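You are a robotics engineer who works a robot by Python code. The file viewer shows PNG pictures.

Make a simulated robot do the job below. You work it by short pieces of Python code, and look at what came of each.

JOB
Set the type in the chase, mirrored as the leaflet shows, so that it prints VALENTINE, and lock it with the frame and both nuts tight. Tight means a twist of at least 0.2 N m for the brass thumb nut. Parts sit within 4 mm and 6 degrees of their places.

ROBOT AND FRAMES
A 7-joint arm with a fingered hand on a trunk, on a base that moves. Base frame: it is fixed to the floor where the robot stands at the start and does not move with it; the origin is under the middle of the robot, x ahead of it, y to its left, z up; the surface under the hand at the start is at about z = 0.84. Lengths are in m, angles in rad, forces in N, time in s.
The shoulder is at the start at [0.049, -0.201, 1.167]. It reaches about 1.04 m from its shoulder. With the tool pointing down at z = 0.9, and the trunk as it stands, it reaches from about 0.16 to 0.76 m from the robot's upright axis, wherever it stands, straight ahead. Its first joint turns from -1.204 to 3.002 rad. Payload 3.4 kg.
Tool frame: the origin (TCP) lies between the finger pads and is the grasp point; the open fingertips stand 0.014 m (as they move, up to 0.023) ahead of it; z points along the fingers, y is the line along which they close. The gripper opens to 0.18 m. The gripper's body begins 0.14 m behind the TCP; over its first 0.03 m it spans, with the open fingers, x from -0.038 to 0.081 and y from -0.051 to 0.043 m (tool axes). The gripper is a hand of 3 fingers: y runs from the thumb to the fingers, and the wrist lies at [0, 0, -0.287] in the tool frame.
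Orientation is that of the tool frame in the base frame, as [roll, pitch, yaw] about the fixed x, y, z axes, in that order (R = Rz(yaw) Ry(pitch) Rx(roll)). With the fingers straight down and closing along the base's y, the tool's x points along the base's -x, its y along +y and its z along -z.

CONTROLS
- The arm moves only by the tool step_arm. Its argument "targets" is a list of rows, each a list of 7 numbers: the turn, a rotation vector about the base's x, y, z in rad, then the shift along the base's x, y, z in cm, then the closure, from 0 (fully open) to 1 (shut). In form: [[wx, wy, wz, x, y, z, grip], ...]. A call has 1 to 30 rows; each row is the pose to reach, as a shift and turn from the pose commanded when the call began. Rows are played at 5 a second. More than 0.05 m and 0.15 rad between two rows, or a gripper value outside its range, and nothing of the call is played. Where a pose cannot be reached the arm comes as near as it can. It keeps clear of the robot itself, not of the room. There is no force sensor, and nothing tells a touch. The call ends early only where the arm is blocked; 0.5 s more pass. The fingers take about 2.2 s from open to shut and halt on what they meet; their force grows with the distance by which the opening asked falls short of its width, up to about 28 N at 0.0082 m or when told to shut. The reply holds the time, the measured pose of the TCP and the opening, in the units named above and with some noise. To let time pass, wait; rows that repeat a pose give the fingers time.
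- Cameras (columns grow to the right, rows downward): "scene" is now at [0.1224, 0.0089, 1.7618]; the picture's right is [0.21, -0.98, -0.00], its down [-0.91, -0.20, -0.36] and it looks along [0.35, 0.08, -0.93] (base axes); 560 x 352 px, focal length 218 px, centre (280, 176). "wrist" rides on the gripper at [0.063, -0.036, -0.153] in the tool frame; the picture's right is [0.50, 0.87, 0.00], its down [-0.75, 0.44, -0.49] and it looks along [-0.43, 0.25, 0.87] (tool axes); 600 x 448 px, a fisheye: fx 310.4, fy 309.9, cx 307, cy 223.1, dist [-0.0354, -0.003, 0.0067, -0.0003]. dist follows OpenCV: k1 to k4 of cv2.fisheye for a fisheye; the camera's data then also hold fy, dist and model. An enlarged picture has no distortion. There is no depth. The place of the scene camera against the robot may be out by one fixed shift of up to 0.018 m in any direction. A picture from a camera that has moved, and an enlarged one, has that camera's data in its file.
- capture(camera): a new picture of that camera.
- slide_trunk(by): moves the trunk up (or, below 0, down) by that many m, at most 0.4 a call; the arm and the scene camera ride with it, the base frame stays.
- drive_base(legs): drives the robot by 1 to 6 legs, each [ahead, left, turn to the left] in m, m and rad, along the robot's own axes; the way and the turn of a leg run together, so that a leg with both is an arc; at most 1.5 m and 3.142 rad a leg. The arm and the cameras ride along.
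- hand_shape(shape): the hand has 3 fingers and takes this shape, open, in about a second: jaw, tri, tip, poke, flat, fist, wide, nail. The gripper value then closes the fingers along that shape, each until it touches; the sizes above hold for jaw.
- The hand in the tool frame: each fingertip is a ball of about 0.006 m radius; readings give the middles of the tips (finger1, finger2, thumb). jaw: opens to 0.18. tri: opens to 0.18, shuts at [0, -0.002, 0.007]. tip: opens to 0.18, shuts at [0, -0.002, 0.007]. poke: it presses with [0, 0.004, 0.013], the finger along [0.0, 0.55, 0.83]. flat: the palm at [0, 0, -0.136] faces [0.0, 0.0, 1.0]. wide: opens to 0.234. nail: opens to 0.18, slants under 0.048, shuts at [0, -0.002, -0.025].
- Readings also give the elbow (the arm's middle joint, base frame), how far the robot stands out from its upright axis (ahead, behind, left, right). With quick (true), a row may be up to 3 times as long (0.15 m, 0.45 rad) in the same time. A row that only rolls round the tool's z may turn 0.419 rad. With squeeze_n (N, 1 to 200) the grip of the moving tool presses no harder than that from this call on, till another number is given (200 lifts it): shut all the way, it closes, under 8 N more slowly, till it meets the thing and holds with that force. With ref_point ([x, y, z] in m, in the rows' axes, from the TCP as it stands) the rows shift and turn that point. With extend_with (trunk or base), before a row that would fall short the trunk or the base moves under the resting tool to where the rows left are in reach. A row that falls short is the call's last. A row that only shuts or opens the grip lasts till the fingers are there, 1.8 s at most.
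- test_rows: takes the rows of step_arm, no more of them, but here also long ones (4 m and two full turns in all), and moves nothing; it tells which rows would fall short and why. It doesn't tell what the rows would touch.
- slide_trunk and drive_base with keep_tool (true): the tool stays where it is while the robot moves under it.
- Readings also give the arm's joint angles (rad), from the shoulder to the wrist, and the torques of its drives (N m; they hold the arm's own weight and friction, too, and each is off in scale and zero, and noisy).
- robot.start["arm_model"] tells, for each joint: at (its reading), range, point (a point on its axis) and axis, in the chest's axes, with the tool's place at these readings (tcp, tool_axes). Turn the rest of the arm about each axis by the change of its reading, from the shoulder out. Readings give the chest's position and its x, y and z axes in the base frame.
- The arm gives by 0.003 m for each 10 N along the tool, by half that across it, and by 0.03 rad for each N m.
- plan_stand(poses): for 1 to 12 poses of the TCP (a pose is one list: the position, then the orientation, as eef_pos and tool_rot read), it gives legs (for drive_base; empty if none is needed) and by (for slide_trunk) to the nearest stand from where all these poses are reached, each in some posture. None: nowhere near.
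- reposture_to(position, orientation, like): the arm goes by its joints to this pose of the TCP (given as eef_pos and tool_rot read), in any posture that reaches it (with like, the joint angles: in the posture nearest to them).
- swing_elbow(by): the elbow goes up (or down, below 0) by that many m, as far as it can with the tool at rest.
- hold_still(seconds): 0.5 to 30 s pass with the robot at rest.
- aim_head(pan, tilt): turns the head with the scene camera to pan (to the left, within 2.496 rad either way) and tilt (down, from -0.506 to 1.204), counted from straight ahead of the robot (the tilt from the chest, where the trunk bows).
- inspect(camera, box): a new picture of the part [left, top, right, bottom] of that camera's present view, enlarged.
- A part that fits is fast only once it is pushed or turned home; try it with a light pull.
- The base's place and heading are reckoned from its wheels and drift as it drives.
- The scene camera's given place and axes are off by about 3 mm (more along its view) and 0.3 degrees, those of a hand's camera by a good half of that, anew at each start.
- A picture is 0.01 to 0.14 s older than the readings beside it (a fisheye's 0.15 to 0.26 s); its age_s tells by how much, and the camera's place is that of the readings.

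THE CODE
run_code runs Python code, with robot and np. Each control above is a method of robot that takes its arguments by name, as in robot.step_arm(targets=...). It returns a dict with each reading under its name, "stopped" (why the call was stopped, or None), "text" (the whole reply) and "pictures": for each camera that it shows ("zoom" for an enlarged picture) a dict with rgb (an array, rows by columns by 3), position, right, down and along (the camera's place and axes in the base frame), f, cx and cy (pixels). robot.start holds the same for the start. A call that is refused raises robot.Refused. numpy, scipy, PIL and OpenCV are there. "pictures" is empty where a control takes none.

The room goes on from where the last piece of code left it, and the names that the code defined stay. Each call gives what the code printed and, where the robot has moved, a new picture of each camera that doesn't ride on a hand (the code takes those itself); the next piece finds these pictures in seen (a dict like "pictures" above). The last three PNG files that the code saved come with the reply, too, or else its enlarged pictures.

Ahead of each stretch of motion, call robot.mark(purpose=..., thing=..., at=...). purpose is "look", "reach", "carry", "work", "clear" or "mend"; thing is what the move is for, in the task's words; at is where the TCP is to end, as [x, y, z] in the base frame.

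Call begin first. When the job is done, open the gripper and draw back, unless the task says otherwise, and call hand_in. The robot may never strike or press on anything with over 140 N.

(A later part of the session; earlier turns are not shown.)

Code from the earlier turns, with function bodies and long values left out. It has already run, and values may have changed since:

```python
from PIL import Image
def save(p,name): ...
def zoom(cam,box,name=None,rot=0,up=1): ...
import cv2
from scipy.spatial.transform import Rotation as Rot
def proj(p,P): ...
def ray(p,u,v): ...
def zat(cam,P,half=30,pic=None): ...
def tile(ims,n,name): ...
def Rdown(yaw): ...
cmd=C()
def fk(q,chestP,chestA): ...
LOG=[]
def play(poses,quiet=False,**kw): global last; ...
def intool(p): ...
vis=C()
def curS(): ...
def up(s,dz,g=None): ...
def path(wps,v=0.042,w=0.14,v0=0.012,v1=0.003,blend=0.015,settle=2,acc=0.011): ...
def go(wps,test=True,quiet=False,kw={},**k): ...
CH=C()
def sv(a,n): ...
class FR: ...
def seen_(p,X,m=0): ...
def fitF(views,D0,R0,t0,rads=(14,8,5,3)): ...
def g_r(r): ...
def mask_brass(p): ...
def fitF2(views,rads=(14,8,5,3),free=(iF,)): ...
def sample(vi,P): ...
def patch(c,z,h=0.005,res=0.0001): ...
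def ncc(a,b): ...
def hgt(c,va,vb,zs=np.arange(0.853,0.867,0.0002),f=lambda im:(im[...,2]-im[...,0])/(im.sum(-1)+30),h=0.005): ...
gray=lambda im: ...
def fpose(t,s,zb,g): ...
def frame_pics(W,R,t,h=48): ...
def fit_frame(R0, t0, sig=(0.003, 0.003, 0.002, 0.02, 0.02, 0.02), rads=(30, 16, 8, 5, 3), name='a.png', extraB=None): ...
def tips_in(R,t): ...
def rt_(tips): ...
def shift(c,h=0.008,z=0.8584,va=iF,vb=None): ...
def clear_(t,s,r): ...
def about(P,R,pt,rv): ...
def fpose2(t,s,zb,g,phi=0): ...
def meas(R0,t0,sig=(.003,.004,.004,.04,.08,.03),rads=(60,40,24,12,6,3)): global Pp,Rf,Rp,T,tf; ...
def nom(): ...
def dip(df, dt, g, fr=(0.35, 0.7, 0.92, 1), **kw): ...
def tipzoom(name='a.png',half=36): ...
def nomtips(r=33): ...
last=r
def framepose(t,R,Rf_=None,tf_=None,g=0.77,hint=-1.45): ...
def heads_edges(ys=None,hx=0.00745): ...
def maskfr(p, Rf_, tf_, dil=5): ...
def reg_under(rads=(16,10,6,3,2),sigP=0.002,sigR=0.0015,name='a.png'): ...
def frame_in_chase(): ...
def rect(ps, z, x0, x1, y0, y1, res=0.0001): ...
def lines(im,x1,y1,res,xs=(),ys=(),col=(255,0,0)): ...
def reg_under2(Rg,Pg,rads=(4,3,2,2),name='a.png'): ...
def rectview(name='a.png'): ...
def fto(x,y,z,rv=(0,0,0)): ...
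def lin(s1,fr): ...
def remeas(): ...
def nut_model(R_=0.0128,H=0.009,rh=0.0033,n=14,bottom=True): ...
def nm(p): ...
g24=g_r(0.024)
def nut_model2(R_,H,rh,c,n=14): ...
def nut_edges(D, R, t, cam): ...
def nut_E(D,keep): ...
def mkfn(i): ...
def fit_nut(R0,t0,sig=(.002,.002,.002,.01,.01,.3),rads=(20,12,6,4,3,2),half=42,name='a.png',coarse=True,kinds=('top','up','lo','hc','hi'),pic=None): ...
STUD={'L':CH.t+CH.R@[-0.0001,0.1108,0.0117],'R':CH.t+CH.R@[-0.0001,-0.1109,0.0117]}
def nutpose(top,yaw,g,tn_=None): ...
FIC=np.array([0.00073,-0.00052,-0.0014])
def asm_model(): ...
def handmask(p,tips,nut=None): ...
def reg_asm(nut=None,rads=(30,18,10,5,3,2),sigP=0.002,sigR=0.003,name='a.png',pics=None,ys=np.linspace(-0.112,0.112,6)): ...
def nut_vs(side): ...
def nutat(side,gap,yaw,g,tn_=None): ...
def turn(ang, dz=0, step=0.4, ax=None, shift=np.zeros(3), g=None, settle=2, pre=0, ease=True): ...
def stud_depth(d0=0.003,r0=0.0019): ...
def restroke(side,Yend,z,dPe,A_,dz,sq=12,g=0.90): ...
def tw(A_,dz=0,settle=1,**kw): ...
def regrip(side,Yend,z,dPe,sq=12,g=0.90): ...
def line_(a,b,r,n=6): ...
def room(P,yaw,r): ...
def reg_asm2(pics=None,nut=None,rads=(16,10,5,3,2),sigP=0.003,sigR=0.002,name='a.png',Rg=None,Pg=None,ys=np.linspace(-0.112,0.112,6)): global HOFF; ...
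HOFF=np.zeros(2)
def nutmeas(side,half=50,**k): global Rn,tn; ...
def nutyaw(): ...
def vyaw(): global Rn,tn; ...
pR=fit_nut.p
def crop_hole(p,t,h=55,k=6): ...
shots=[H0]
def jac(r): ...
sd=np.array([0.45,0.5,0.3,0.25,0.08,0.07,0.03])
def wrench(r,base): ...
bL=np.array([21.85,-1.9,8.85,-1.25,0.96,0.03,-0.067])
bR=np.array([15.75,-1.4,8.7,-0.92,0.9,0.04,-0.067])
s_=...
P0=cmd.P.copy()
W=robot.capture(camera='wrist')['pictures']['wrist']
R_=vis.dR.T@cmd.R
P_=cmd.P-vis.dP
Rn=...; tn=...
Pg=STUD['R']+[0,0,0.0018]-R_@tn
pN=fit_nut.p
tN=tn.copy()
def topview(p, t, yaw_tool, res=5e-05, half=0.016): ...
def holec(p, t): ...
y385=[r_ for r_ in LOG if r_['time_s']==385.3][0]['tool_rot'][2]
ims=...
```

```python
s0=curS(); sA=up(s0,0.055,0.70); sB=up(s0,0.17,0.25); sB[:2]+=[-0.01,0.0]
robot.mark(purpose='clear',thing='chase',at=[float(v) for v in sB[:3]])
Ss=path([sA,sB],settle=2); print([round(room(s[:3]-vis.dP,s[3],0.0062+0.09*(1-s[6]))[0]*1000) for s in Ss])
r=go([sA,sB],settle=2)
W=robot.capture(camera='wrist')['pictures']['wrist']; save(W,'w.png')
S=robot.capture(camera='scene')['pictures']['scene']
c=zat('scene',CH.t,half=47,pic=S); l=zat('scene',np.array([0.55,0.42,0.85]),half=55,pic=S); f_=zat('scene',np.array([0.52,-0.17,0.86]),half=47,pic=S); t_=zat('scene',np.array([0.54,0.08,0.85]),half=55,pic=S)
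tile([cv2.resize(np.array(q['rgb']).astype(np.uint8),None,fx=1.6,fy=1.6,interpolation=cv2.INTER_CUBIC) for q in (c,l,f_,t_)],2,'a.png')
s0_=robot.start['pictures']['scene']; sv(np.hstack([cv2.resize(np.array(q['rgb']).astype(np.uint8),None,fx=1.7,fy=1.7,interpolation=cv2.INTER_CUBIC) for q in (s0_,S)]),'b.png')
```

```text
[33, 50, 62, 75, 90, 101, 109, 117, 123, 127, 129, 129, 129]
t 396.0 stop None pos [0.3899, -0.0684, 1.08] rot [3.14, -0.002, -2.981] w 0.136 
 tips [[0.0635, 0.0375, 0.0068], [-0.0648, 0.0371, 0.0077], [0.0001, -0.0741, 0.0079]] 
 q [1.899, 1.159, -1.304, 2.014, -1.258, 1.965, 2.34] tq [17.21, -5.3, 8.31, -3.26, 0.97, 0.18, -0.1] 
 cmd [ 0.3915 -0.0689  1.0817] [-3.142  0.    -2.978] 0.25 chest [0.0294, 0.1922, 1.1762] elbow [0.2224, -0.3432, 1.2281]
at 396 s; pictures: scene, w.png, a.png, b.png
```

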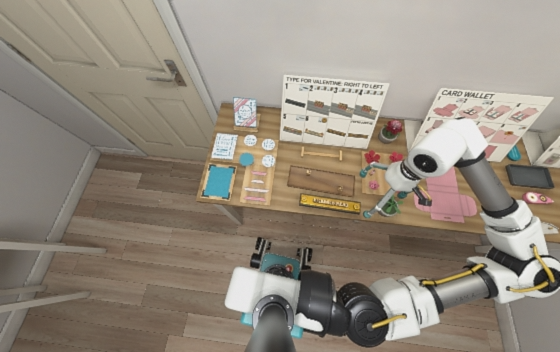

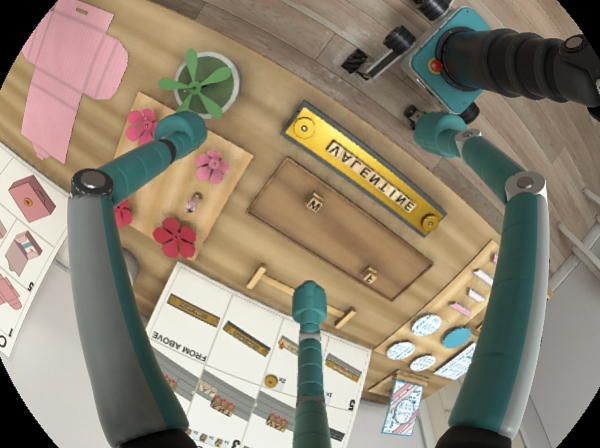

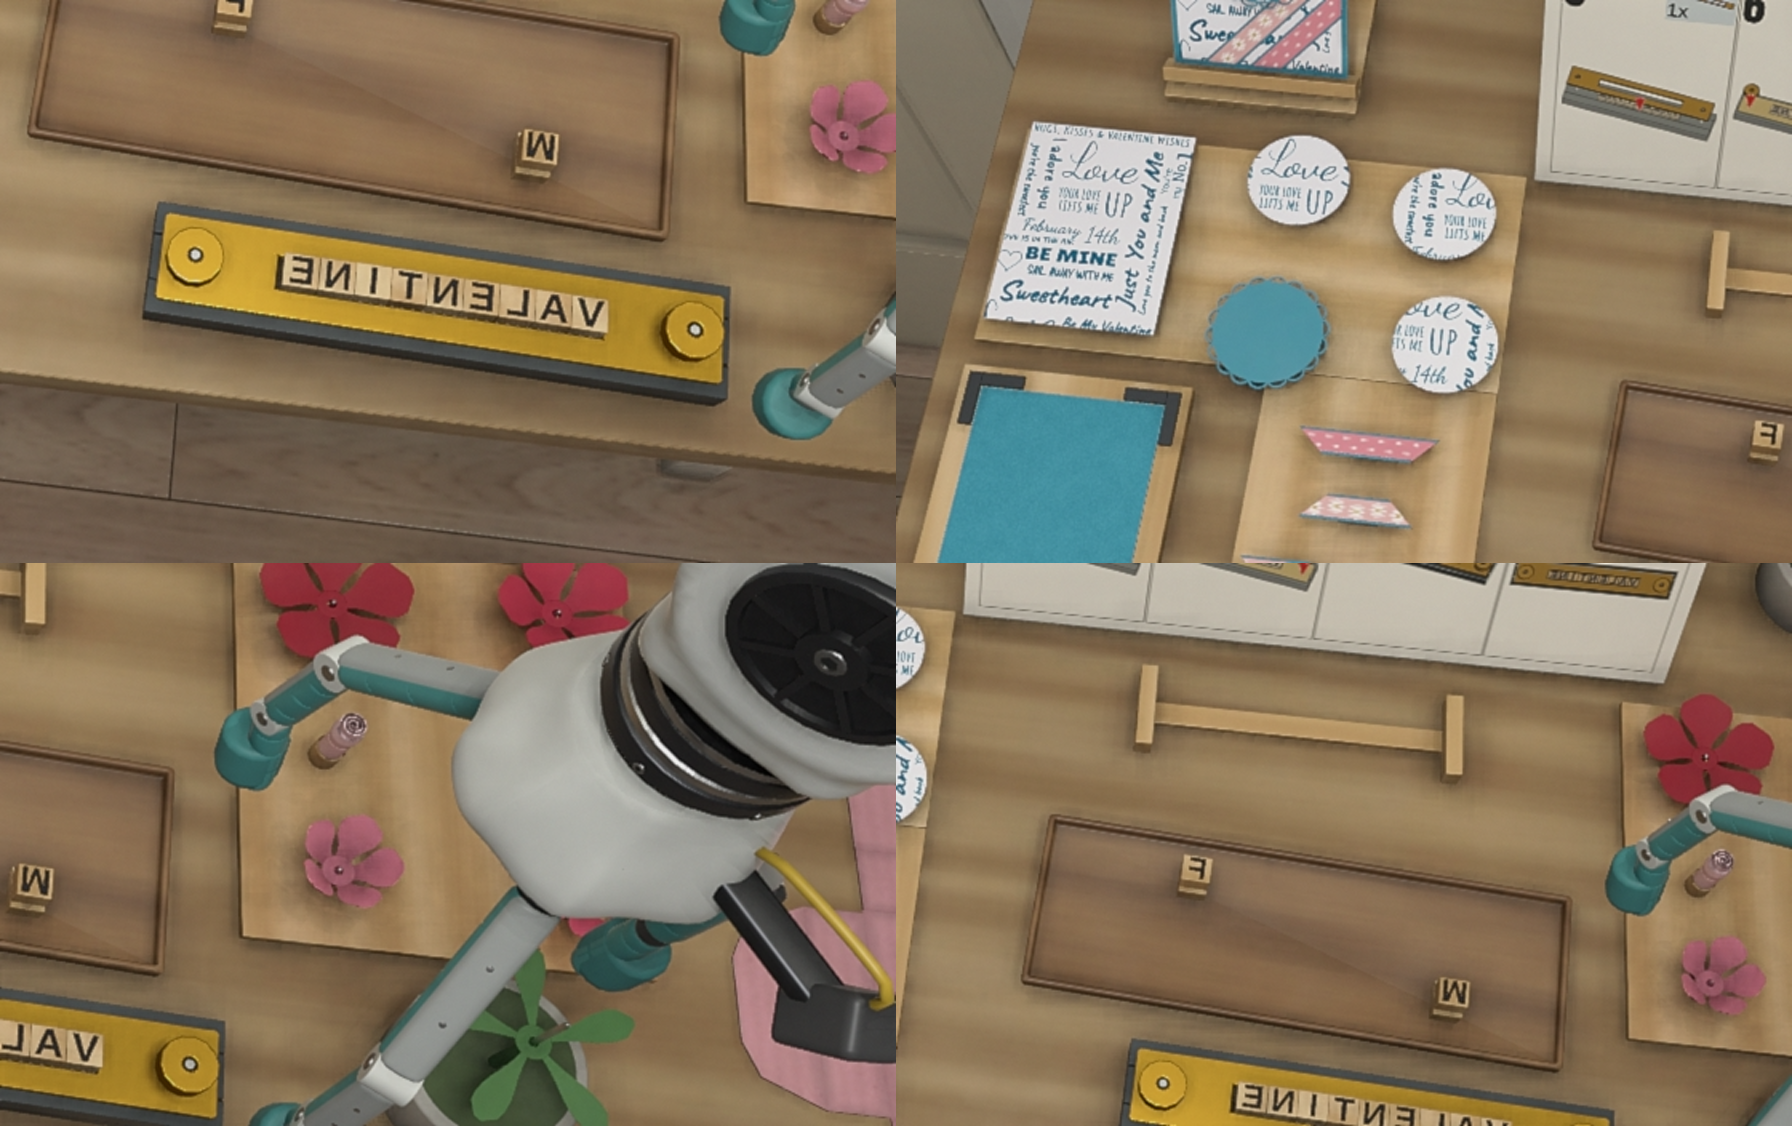

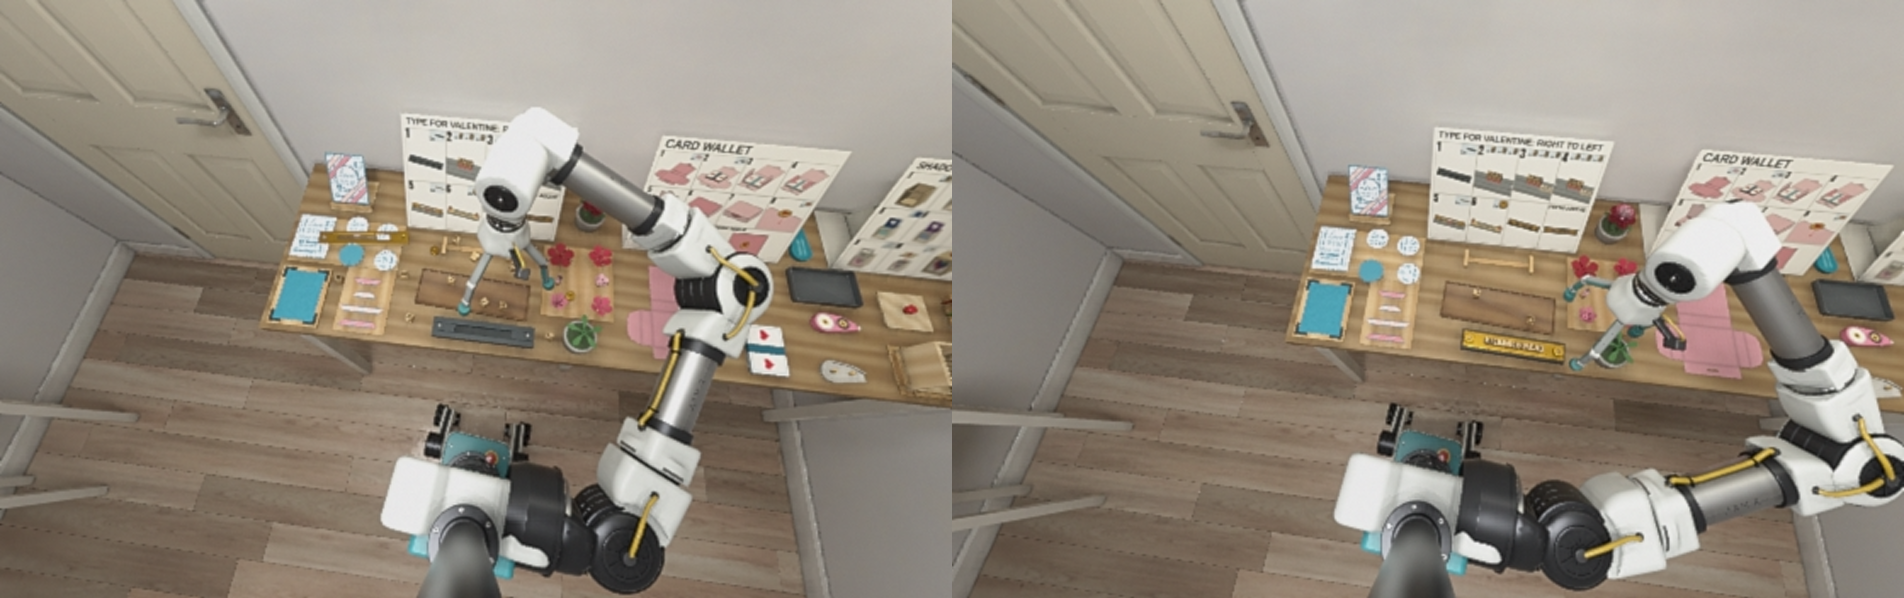

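```python
a=zoom('wrist',[270,85,460,275]); b=zoom('wrist',[150,270,250,370])
ia=Image.fromarray(np.array(a['rgb']).astype(np.uint8)).rotate(-140,resample=Image.BICUBIC); ib=Image.fromarray(np.array(b['rgb']).astype(np.uint8)).rotate(-152,resample=Image.BICUBIC)
tile([np.array(ia.resize((900,900),Image.LANCZOS)),np.array(ib.resize((900,900),Image.LANCZOS))],2,'b.png')
reg_asm2(name='a.png',rads=(30,20,12,6,3,2),sigR=0.004)
```

```text
asm reg: shift mm [ 9.33 -3.99  3.25] mrad [-1.8 40.  -1.3] frame [ 0.12 -3.94 -2.1 ] heads [0.75 0.85] 1330 0.7
vis [ 0.4027 -0.0684  1.0835] [ 3.1323 -0.0442 -2.9491] cmd-vis mm [-11.2   -0.5   -1.76] mrad [ -1.3 -45.1 -29. ]
at 396 s; pictures: b.png, a.png
```

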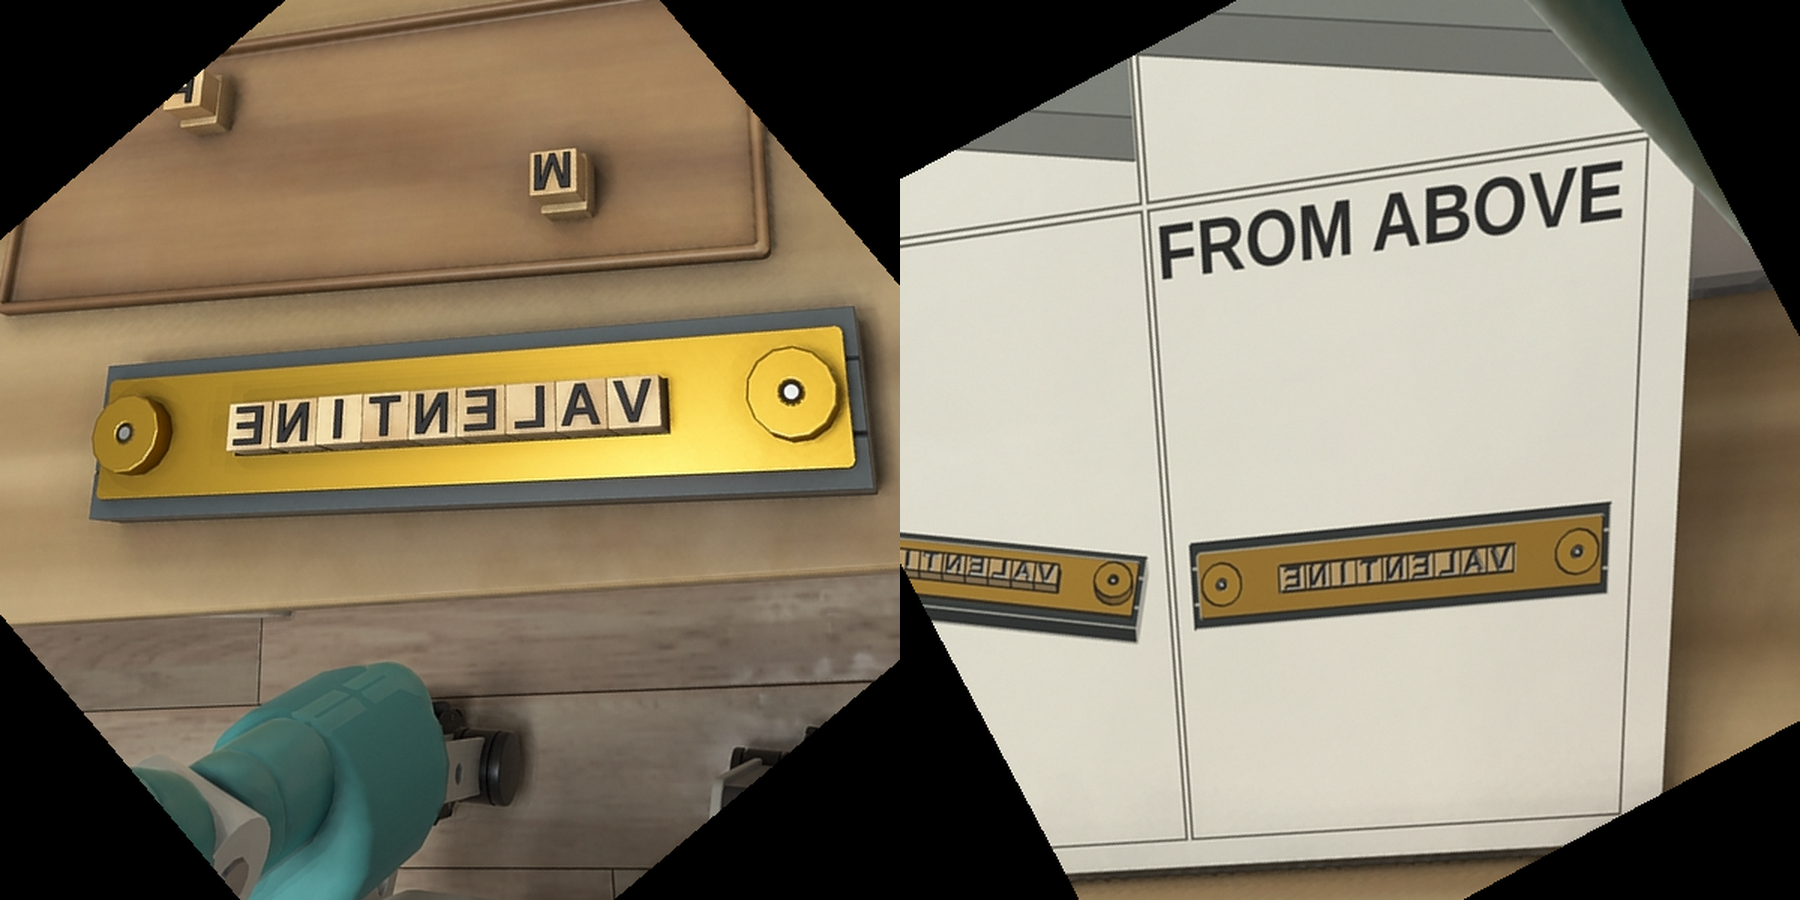

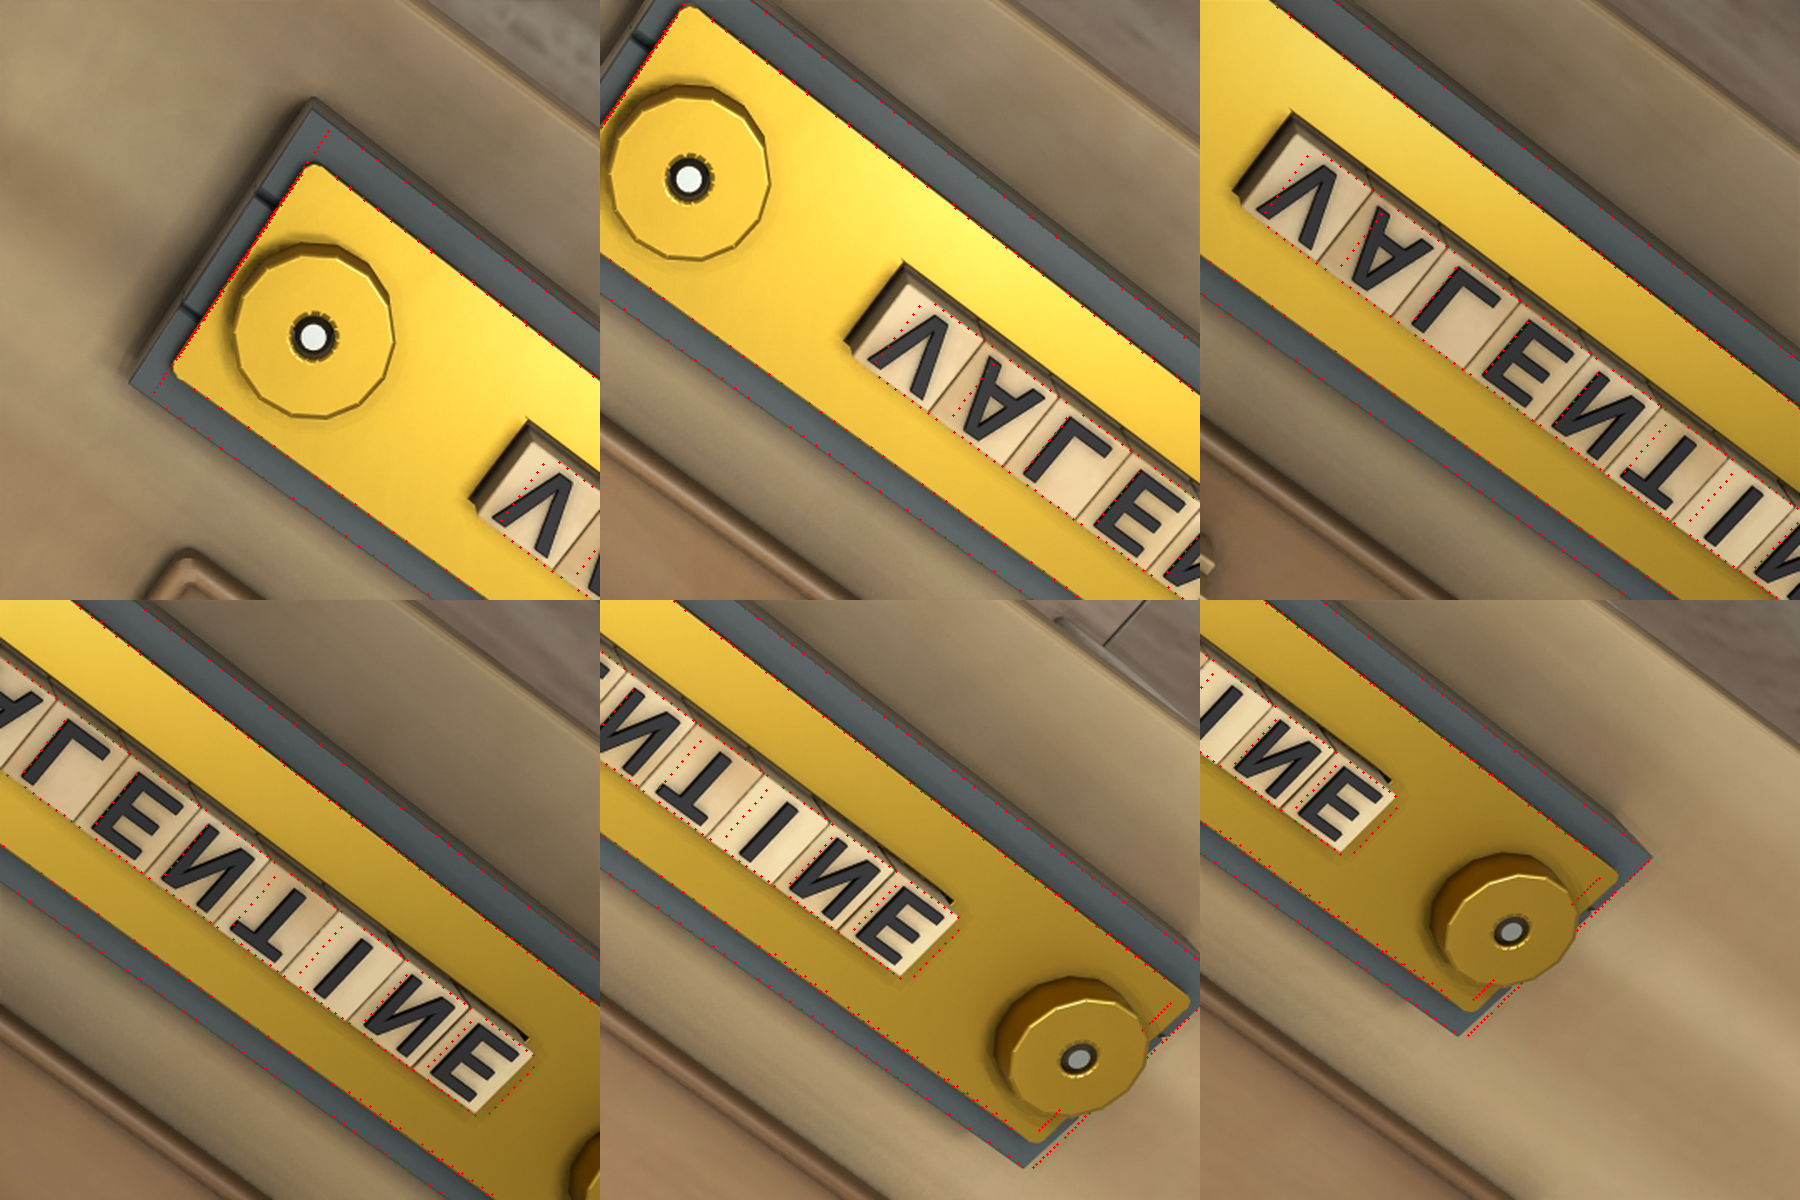

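```python
FIC[:]=0; HOFF[:]=[0,0.0003]
Rg=Rot.from_rotvec([-0.0025,-0.005,-0.030]).as_matrix().T@cmd.R; Pg=cmd.P-np.array([-0.0019,-0.0045,0.0015])
p0=reg_asm.ps[0]; X=Rg.T@(STUD['R']+[0,0,0.001]-Pg); d=Rg@ray(p0,313,337); c=Pg+Rg@p0['position']; hit=c+d*(STUD['R'][2]+0.001-c[2])/d[2]
Pg=Pg-(hit-STUD['R'])*[1,1,0]
reg_asm2(pics=reg_asm.ps,Rg=Rg,Pg=Pg,name='a.png',rads=(8,5,3,2),sigR=0.003)
```

```text
asm reg: shift mm [1.17 1.77 1.15] mrad [-8.5  6.1 -1.8] frame [-0.11 -0.03 -1.37] heads [0.22 0.43] 1434 0.69
vis [ 0.3949 -0.0628  1.0813] [-3.1377 -0.0121 -2.9502] cmd-vis mm [-3.45 -6.07  0.35] mrad [  5.9 -11.2 -28.2]
at 396 s; pictures: a.png
```

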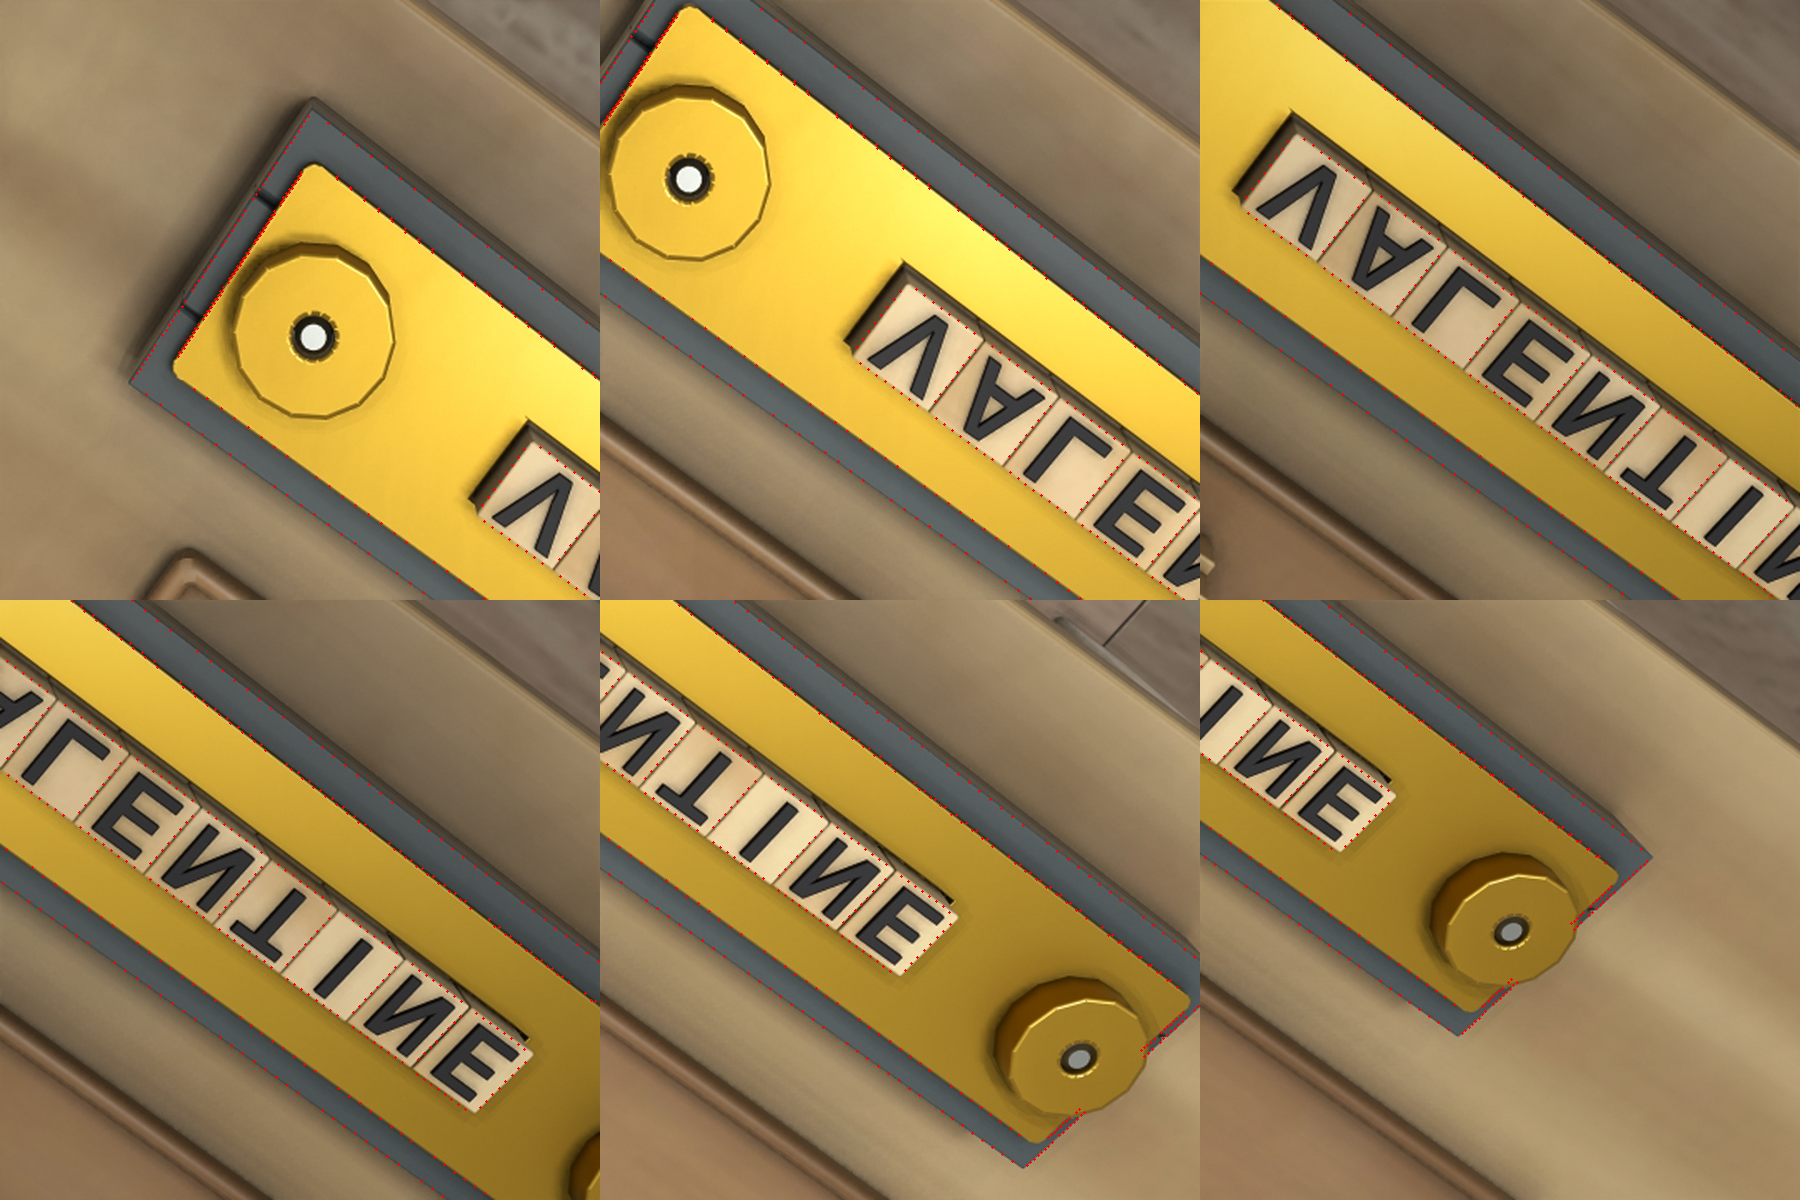

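Request:
hand_in()

```text
Handed in.
```

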